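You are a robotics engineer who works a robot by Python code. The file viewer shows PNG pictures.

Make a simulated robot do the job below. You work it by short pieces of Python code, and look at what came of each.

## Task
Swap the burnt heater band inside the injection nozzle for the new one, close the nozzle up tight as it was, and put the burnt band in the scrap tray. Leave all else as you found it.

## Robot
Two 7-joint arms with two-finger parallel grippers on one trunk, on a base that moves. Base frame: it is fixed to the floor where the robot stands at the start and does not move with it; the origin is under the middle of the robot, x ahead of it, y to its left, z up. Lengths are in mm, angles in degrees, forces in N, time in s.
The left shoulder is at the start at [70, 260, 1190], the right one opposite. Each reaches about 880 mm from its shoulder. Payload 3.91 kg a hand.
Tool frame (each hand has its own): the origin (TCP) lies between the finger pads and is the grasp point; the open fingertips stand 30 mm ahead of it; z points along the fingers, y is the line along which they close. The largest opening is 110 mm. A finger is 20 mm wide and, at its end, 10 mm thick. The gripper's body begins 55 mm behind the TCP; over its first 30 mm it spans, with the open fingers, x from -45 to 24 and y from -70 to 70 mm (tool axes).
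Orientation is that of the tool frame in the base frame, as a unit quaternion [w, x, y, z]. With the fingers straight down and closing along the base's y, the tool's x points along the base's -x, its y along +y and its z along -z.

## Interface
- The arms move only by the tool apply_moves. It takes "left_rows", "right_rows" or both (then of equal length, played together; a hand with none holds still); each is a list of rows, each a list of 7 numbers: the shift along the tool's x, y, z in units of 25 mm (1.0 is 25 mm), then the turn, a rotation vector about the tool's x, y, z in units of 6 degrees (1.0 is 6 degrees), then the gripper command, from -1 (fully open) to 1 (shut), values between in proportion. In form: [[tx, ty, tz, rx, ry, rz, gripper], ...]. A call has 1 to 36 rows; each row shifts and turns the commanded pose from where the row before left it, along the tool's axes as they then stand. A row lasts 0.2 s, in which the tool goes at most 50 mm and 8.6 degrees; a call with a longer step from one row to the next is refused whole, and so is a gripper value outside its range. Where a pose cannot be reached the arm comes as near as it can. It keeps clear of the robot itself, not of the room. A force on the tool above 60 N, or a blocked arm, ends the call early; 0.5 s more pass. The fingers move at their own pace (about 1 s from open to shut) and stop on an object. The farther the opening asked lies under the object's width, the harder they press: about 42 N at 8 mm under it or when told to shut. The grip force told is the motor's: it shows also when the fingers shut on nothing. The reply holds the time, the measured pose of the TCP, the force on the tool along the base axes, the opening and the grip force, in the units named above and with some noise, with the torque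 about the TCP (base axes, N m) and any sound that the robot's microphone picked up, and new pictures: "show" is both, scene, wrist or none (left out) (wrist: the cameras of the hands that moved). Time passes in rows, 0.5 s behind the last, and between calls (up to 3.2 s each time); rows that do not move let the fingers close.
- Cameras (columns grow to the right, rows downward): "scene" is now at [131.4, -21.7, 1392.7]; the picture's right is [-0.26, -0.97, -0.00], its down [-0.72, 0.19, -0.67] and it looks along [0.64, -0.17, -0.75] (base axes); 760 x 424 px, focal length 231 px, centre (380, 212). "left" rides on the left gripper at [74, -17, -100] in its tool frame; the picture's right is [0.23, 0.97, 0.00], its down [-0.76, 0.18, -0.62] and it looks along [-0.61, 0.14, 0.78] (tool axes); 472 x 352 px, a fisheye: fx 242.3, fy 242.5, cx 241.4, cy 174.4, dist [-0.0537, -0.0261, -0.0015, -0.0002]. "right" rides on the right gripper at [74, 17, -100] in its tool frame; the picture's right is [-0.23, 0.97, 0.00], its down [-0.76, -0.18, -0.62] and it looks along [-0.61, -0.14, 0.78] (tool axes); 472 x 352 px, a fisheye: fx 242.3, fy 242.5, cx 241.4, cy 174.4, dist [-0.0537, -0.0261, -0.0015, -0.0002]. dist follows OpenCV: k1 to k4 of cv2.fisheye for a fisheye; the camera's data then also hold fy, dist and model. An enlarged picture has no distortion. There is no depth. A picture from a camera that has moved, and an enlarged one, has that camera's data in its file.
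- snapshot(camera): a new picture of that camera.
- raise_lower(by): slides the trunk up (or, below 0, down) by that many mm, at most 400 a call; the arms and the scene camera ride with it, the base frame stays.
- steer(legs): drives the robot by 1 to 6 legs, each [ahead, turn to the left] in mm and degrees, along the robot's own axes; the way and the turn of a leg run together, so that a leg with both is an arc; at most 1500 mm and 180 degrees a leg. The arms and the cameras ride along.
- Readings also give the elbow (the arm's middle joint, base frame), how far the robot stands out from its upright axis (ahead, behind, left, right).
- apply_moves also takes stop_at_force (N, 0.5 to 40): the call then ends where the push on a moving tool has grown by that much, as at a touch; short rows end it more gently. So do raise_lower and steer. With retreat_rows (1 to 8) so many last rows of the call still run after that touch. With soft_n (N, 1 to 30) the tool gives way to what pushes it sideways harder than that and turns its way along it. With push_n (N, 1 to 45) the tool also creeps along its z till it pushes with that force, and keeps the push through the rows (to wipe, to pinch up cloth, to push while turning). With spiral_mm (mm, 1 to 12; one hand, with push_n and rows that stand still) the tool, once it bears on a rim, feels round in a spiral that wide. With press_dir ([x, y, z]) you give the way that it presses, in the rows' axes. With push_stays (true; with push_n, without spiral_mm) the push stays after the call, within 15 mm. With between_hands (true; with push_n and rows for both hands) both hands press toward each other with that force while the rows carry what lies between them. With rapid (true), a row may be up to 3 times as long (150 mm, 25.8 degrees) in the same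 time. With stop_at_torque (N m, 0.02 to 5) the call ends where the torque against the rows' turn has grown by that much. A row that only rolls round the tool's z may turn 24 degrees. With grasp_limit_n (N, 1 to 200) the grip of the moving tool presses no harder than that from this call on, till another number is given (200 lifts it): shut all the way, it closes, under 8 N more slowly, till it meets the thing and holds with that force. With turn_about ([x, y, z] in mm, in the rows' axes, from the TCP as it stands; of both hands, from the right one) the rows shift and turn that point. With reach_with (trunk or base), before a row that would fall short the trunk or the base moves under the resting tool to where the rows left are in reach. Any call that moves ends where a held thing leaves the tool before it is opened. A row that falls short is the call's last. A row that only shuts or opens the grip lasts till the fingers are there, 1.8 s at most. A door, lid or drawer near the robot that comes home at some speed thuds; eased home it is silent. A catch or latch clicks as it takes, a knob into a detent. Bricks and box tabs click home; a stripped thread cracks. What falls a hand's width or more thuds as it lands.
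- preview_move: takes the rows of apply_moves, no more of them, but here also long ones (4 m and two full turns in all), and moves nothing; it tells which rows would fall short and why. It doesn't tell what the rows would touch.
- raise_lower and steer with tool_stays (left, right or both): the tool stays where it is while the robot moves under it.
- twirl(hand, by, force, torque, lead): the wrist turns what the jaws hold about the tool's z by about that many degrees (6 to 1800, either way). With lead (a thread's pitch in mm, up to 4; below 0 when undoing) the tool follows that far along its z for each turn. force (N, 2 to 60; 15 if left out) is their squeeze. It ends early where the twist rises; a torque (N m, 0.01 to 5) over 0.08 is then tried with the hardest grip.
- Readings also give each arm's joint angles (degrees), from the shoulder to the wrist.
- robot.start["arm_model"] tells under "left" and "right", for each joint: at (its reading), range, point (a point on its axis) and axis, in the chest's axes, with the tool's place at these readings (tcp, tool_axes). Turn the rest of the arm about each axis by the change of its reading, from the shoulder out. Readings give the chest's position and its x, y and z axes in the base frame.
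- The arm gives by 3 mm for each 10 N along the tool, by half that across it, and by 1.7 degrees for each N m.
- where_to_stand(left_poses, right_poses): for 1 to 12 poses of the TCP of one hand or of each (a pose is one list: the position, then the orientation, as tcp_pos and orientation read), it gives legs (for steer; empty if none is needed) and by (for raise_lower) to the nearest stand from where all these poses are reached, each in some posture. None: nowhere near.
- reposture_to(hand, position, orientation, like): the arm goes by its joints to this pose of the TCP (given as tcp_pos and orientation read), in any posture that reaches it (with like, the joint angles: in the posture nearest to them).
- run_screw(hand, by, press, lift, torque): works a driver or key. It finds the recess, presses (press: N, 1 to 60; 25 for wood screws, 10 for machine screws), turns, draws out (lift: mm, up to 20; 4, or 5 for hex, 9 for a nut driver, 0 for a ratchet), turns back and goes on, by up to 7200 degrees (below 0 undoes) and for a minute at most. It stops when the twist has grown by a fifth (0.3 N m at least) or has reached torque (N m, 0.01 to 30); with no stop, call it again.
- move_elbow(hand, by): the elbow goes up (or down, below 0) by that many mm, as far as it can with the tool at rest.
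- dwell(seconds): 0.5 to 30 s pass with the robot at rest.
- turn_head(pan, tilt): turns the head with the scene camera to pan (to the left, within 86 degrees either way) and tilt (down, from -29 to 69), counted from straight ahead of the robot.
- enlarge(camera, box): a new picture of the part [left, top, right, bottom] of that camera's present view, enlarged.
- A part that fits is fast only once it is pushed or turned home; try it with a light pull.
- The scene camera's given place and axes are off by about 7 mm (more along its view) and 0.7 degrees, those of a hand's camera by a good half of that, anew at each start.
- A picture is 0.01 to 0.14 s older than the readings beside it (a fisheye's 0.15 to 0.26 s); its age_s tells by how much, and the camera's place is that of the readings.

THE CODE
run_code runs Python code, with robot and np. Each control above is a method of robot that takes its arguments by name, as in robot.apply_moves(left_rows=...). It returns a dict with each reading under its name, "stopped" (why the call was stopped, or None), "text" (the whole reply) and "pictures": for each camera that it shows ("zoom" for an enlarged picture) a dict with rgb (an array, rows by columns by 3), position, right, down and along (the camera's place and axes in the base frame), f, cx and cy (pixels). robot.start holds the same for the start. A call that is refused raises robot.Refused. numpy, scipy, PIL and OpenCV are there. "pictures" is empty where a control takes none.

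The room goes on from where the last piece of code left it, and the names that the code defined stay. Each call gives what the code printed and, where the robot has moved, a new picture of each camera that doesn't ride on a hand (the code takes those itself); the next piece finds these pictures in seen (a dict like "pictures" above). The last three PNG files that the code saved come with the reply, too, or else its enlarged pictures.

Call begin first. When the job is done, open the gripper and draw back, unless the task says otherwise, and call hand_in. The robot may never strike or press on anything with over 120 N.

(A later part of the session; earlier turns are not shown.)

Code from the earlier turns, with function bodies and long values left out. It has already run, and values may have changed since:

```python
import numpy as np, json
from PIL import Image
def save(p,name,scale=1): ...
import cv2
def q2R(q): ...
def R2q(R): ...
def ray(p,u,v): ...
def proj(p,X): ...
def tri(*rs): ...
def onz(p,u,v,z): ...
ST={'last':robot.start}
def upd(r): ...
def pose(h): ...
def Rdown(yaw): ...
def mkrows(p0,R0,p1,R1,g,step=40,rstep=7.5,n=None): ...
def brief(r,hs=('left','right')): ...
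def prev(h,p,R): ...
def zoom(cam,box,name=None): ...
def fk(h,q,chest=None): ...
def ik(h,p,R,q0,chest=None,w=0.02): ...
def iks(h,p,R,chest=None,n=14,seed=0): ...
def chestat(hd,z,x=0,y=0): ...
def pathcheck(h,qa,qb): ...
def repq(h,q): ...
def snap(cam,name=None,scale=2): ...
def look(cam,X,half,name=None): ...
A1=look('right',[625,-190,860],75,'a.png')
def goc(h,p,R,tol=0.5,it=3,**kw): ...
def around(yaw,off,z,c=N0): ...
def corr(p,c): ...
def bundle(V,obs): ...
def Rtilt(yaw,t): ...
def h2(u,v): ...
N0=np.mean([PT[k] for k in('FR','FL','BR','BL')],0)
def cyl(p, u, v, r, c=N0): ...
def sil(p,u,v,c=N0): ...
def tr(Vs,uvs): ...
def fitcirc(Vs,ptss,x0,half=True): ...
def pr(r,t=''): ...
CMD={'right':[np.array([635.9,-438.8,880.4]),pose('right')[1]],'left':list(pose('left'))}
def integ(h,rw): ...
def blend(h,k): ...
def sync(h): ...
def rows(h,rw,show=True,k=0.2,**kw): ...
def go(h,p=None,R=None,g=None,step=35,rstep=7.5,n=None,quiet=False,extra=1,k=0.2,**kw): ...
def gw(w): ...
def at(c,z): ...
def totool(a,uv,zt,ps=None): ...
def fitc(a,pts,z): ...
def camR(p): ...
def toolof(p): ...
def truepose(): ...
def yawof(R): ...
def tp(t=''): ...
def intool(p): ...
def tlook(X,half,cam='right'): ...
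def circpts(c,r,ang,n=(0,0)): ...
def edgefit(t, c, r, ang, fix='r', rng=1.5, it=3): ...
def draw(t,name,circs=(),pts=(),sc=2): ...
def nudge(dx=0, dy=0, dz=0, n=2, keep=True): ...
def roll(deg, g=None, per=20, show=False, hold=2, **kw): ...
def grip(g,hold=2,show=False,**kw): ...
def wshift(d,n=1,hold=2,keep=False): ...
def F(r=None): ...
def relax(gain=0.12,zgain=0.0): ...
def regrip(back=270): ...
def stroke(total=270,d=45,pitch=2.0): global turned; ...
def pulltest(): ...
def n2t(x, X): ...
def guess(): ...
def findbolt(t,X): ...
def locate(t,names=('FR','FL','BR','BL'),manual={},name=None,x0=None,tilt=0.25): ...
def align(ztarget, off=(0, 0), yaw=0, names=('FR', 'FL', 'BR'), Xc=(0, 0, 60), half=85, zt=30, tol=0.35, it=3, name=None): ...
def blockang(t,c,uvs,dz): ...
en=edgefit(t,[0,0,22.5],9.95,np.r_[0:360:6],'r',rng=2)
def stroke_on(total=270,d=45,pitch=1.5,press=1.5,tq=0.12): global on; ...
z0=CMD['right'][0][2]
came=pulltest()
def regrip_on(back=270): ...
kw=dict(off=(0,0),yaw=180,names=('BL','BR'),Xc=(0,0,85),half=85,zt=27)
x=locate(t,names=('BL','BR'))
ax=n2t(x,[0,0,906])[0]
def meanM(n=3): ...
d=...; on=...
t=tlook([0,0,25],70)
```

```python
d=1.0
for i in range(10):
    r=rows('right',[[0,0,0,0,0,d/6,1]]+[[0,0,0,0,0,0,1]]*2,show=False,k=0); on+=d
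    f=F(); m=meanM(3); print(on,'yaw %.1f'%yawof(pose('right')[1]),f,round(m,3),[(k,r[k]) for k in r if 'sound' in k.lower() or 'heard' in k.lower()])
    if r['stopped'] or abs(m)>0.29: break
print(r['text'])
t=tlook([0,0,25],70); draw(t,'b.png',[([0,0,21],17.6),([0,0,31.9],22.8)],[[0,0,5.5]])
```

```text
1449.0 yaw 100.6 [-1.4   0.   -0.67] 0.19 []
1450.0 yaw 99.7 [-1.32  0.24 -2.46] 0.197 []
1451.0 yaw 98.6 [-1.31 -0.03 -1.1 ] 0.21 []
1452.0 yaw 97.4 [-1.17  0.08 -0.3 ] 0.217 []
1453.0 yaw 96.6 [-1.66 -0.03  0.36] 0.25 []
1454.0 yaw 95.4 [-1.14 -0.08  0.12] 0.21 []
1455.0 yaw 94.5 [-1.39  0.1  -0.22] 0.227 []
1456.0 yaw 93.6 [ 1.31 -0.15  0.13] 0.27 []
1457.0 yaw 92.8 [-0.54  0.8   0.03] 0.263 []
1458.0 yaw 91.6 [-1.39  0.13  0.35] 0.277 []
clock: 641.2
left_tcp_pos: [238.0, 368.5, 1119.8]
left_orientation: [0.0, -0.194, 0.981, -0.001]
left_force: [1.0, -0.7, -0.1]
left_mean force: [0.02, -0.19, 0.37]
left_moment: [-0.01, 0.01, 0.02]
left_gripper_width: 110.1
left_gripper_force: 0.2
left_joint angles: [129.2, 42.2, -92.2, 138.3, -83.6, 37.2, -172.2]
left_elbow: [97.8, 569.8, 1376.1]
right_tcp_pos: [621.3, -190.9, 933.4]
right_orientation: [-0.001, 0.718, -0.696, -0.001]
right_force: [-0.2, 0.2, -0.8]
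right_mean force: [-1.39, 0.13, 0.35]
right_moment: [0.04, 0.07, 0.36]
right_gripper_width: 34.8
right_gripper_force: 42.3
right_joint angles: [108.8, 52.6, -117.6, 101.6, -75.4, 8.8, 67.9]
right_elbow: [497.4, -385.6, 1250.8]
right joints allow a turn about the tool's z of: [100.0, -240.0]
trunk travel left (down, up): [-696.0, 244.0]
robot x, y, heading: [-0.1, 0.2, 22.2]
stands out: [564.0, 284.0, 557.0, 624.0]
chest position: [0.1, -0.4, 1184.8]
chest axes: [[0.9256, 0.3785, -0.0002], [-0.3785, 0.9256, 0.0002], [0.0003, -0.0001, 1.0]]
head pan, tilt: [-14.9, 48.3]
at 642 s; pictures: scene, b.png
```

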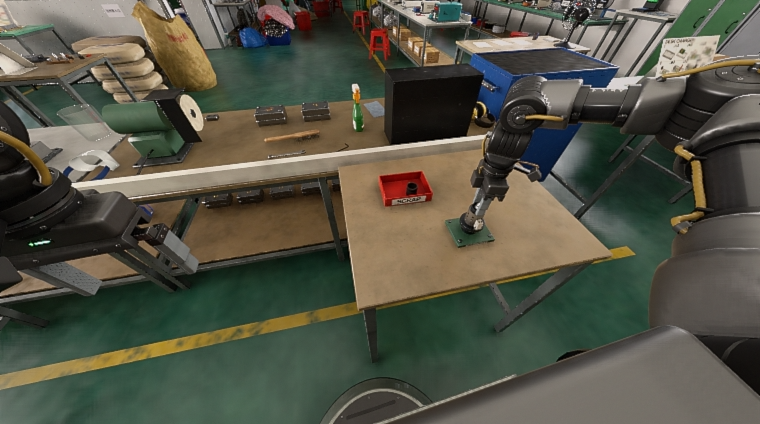

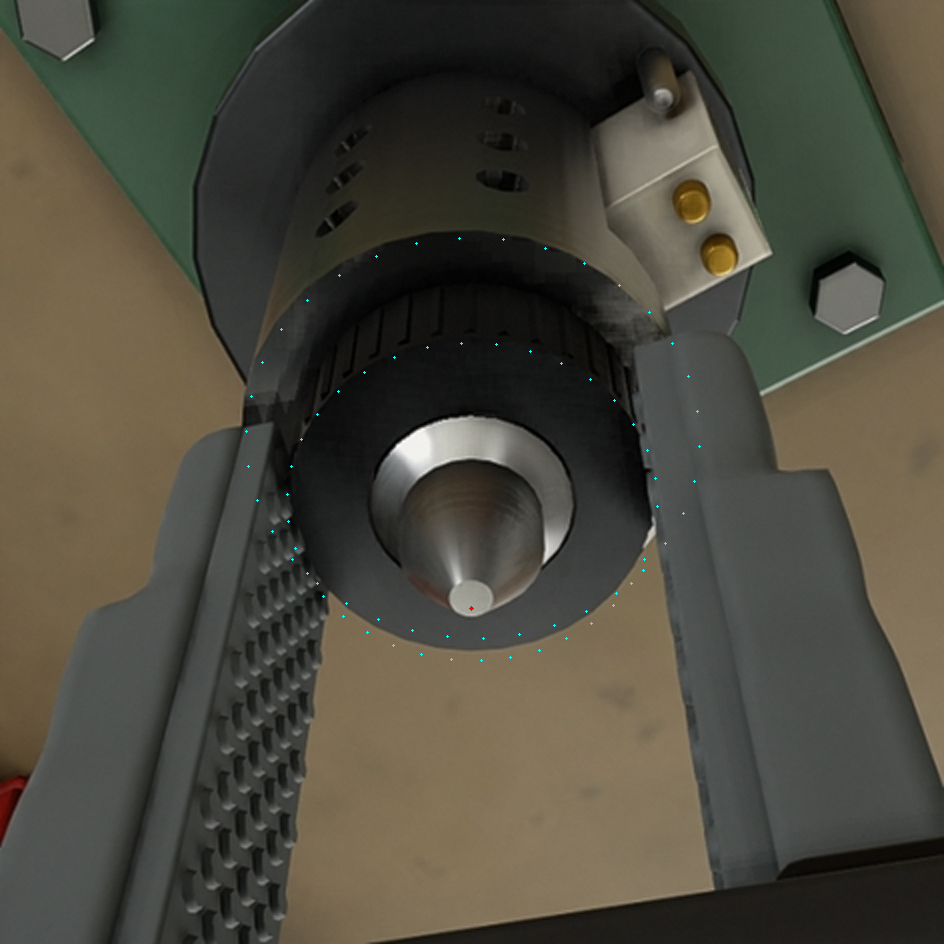

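```python
grip(gw(60),hold=2)
go('right',at(CMD['right'][0],990),CMD['right'][1],step=6,k=0.3,quiet=True,extra=1)
go('right',around(110,90,985,N0),Rtilt(110,0),quiet=True,g=-1.0,k=0.3,step=25)
r=go('right',around(110,115,935,N0),Rtilt(110,32),extra=3,step=20)
V7=look('right',[620,-191.5,880],70); save(V7,'a.png',2)
go('right',around(110,90,985,N0),Rtilt(110,0),quiet=True,step=25)
go('right',[590,-205,990],Rdown(60),quiet=True)
r=go('right',[557,-213,985],Rdown(20),extra=3)
V8=look('right',[625,-190,860],75); 
Image.fromarray(np.hstack([cv2.resize(v['rgb'],None,fx=1.5,fy=1.5,interpolation=cv2.INTER_CUBIC) for v in (A1,V8)])).save('b.png')
```

```text
right p=[660.4, -300.2, 936.3] z=[-0.18, 0.498, -0.848] yaw=110.3 F=[-0.5, 0.3, -0.4] M=[-0.02, 0.01, -0.02] w=109.6 gf=0.1
  [right joints allow a turn about the tool's z of]: [170.0, -190.0]
right p=[557.2, -212.6, 985.9] z=[-0.0, 0.002, -1.0] yaw=20.0 F=[-0.7, -0.8, 0.0] M=[0.0, -0.02, -0.03] w=109.6 gf=0.0
  [right joints allow a turn about the tool's z of]: [20.0, -320.0]
at 654 s; pictures: scene, a.png, b.png
```

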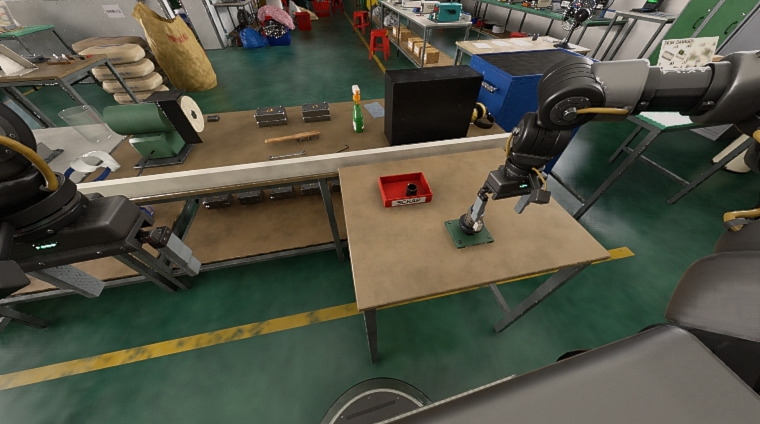

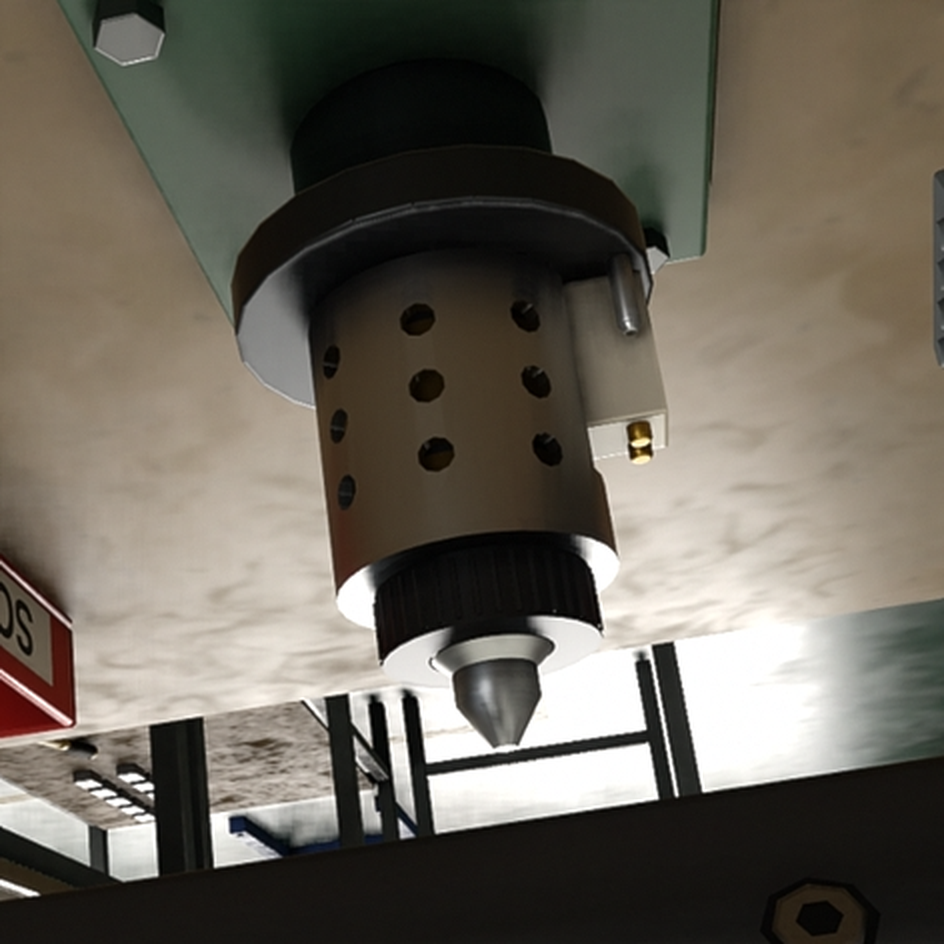

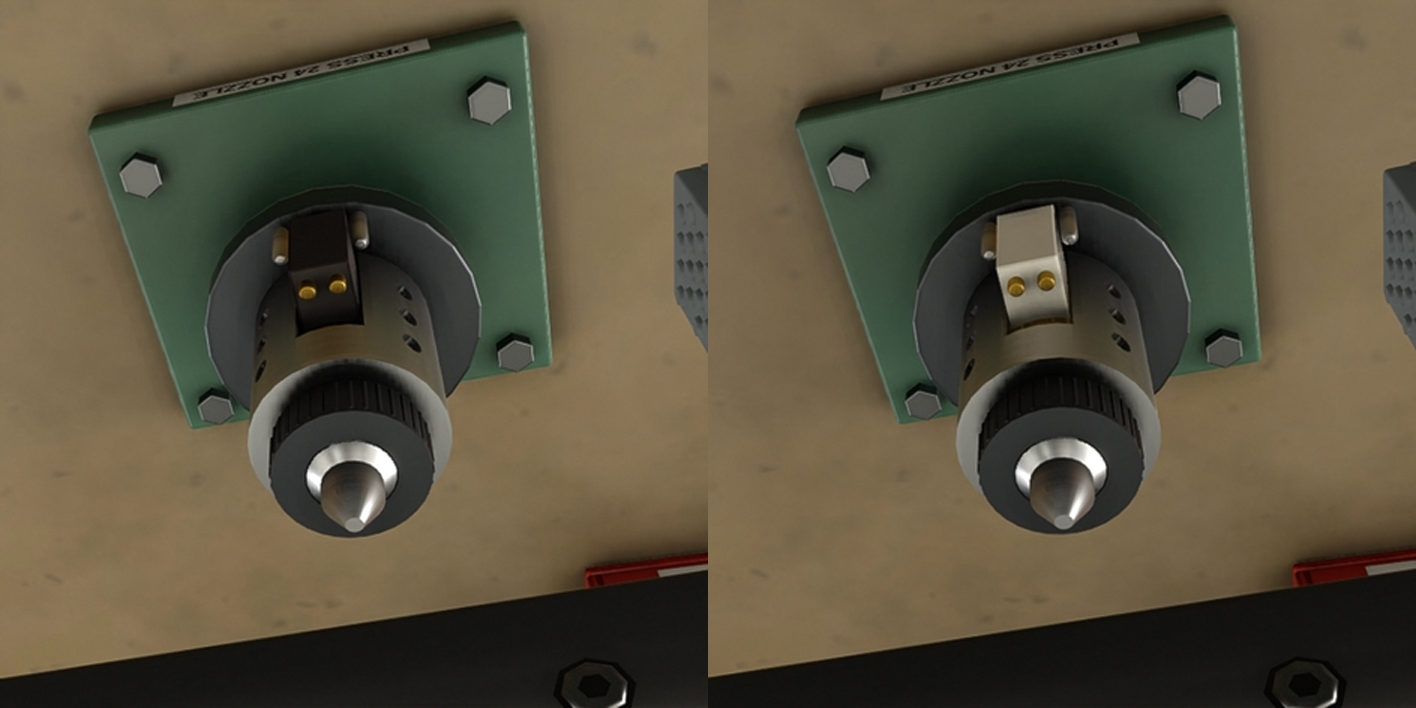

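```python
go('right',[590,-260,1060],Rdown(45),quiet=True)
r=go('right',[640,-400,1090],Rdown(60),extra=2)
r=upd(robot.dwell(seconds=2))
Z=zoom('scene',[340,155,560,275],'a.png')
```

```text
right p=[619.2, -342.7, 1075.8] z=[0.005, 0.003, -1.0] yaw=54.3 F=[-0.6, -0.9, 0.2] M=[-0.02, 0.0, 0.01] w=109.6 gf=0.1
  [right hand out of reach, approached as far as the arm can]: row 4 (row 4: joint 3, 5 at its end (1 is at the shoulder); short by 32.0 mm and 3.0 degrees)
  [right joints allow a turn about the tool's z of]: [90.0, -250.0]
at 659 s; pictures: scene, a.png
```

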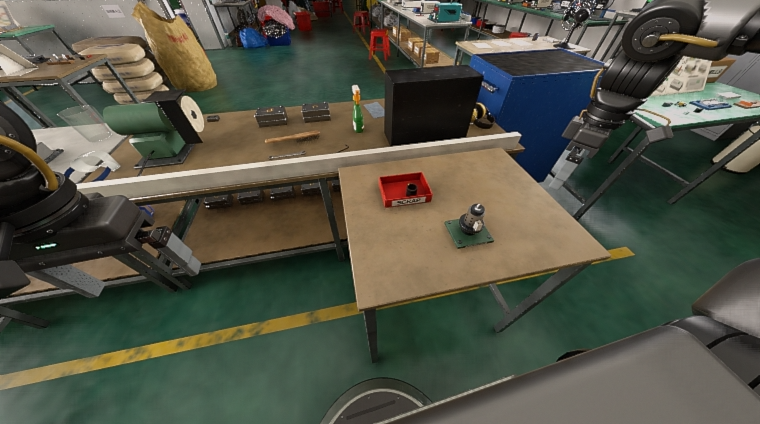

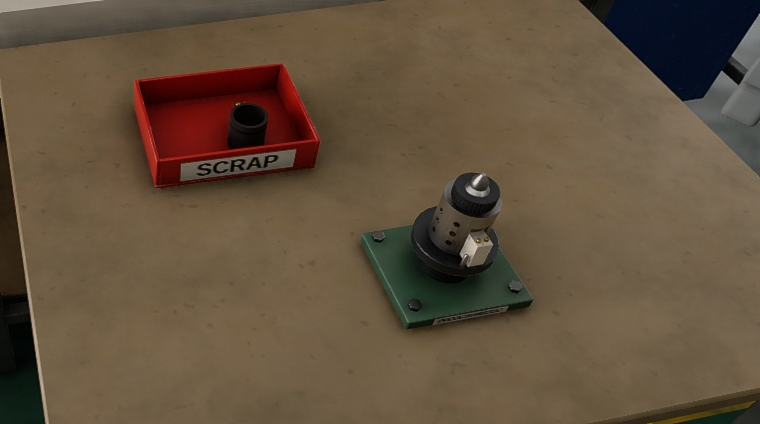

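Request:
hand_in()

```text
Handed in.
```

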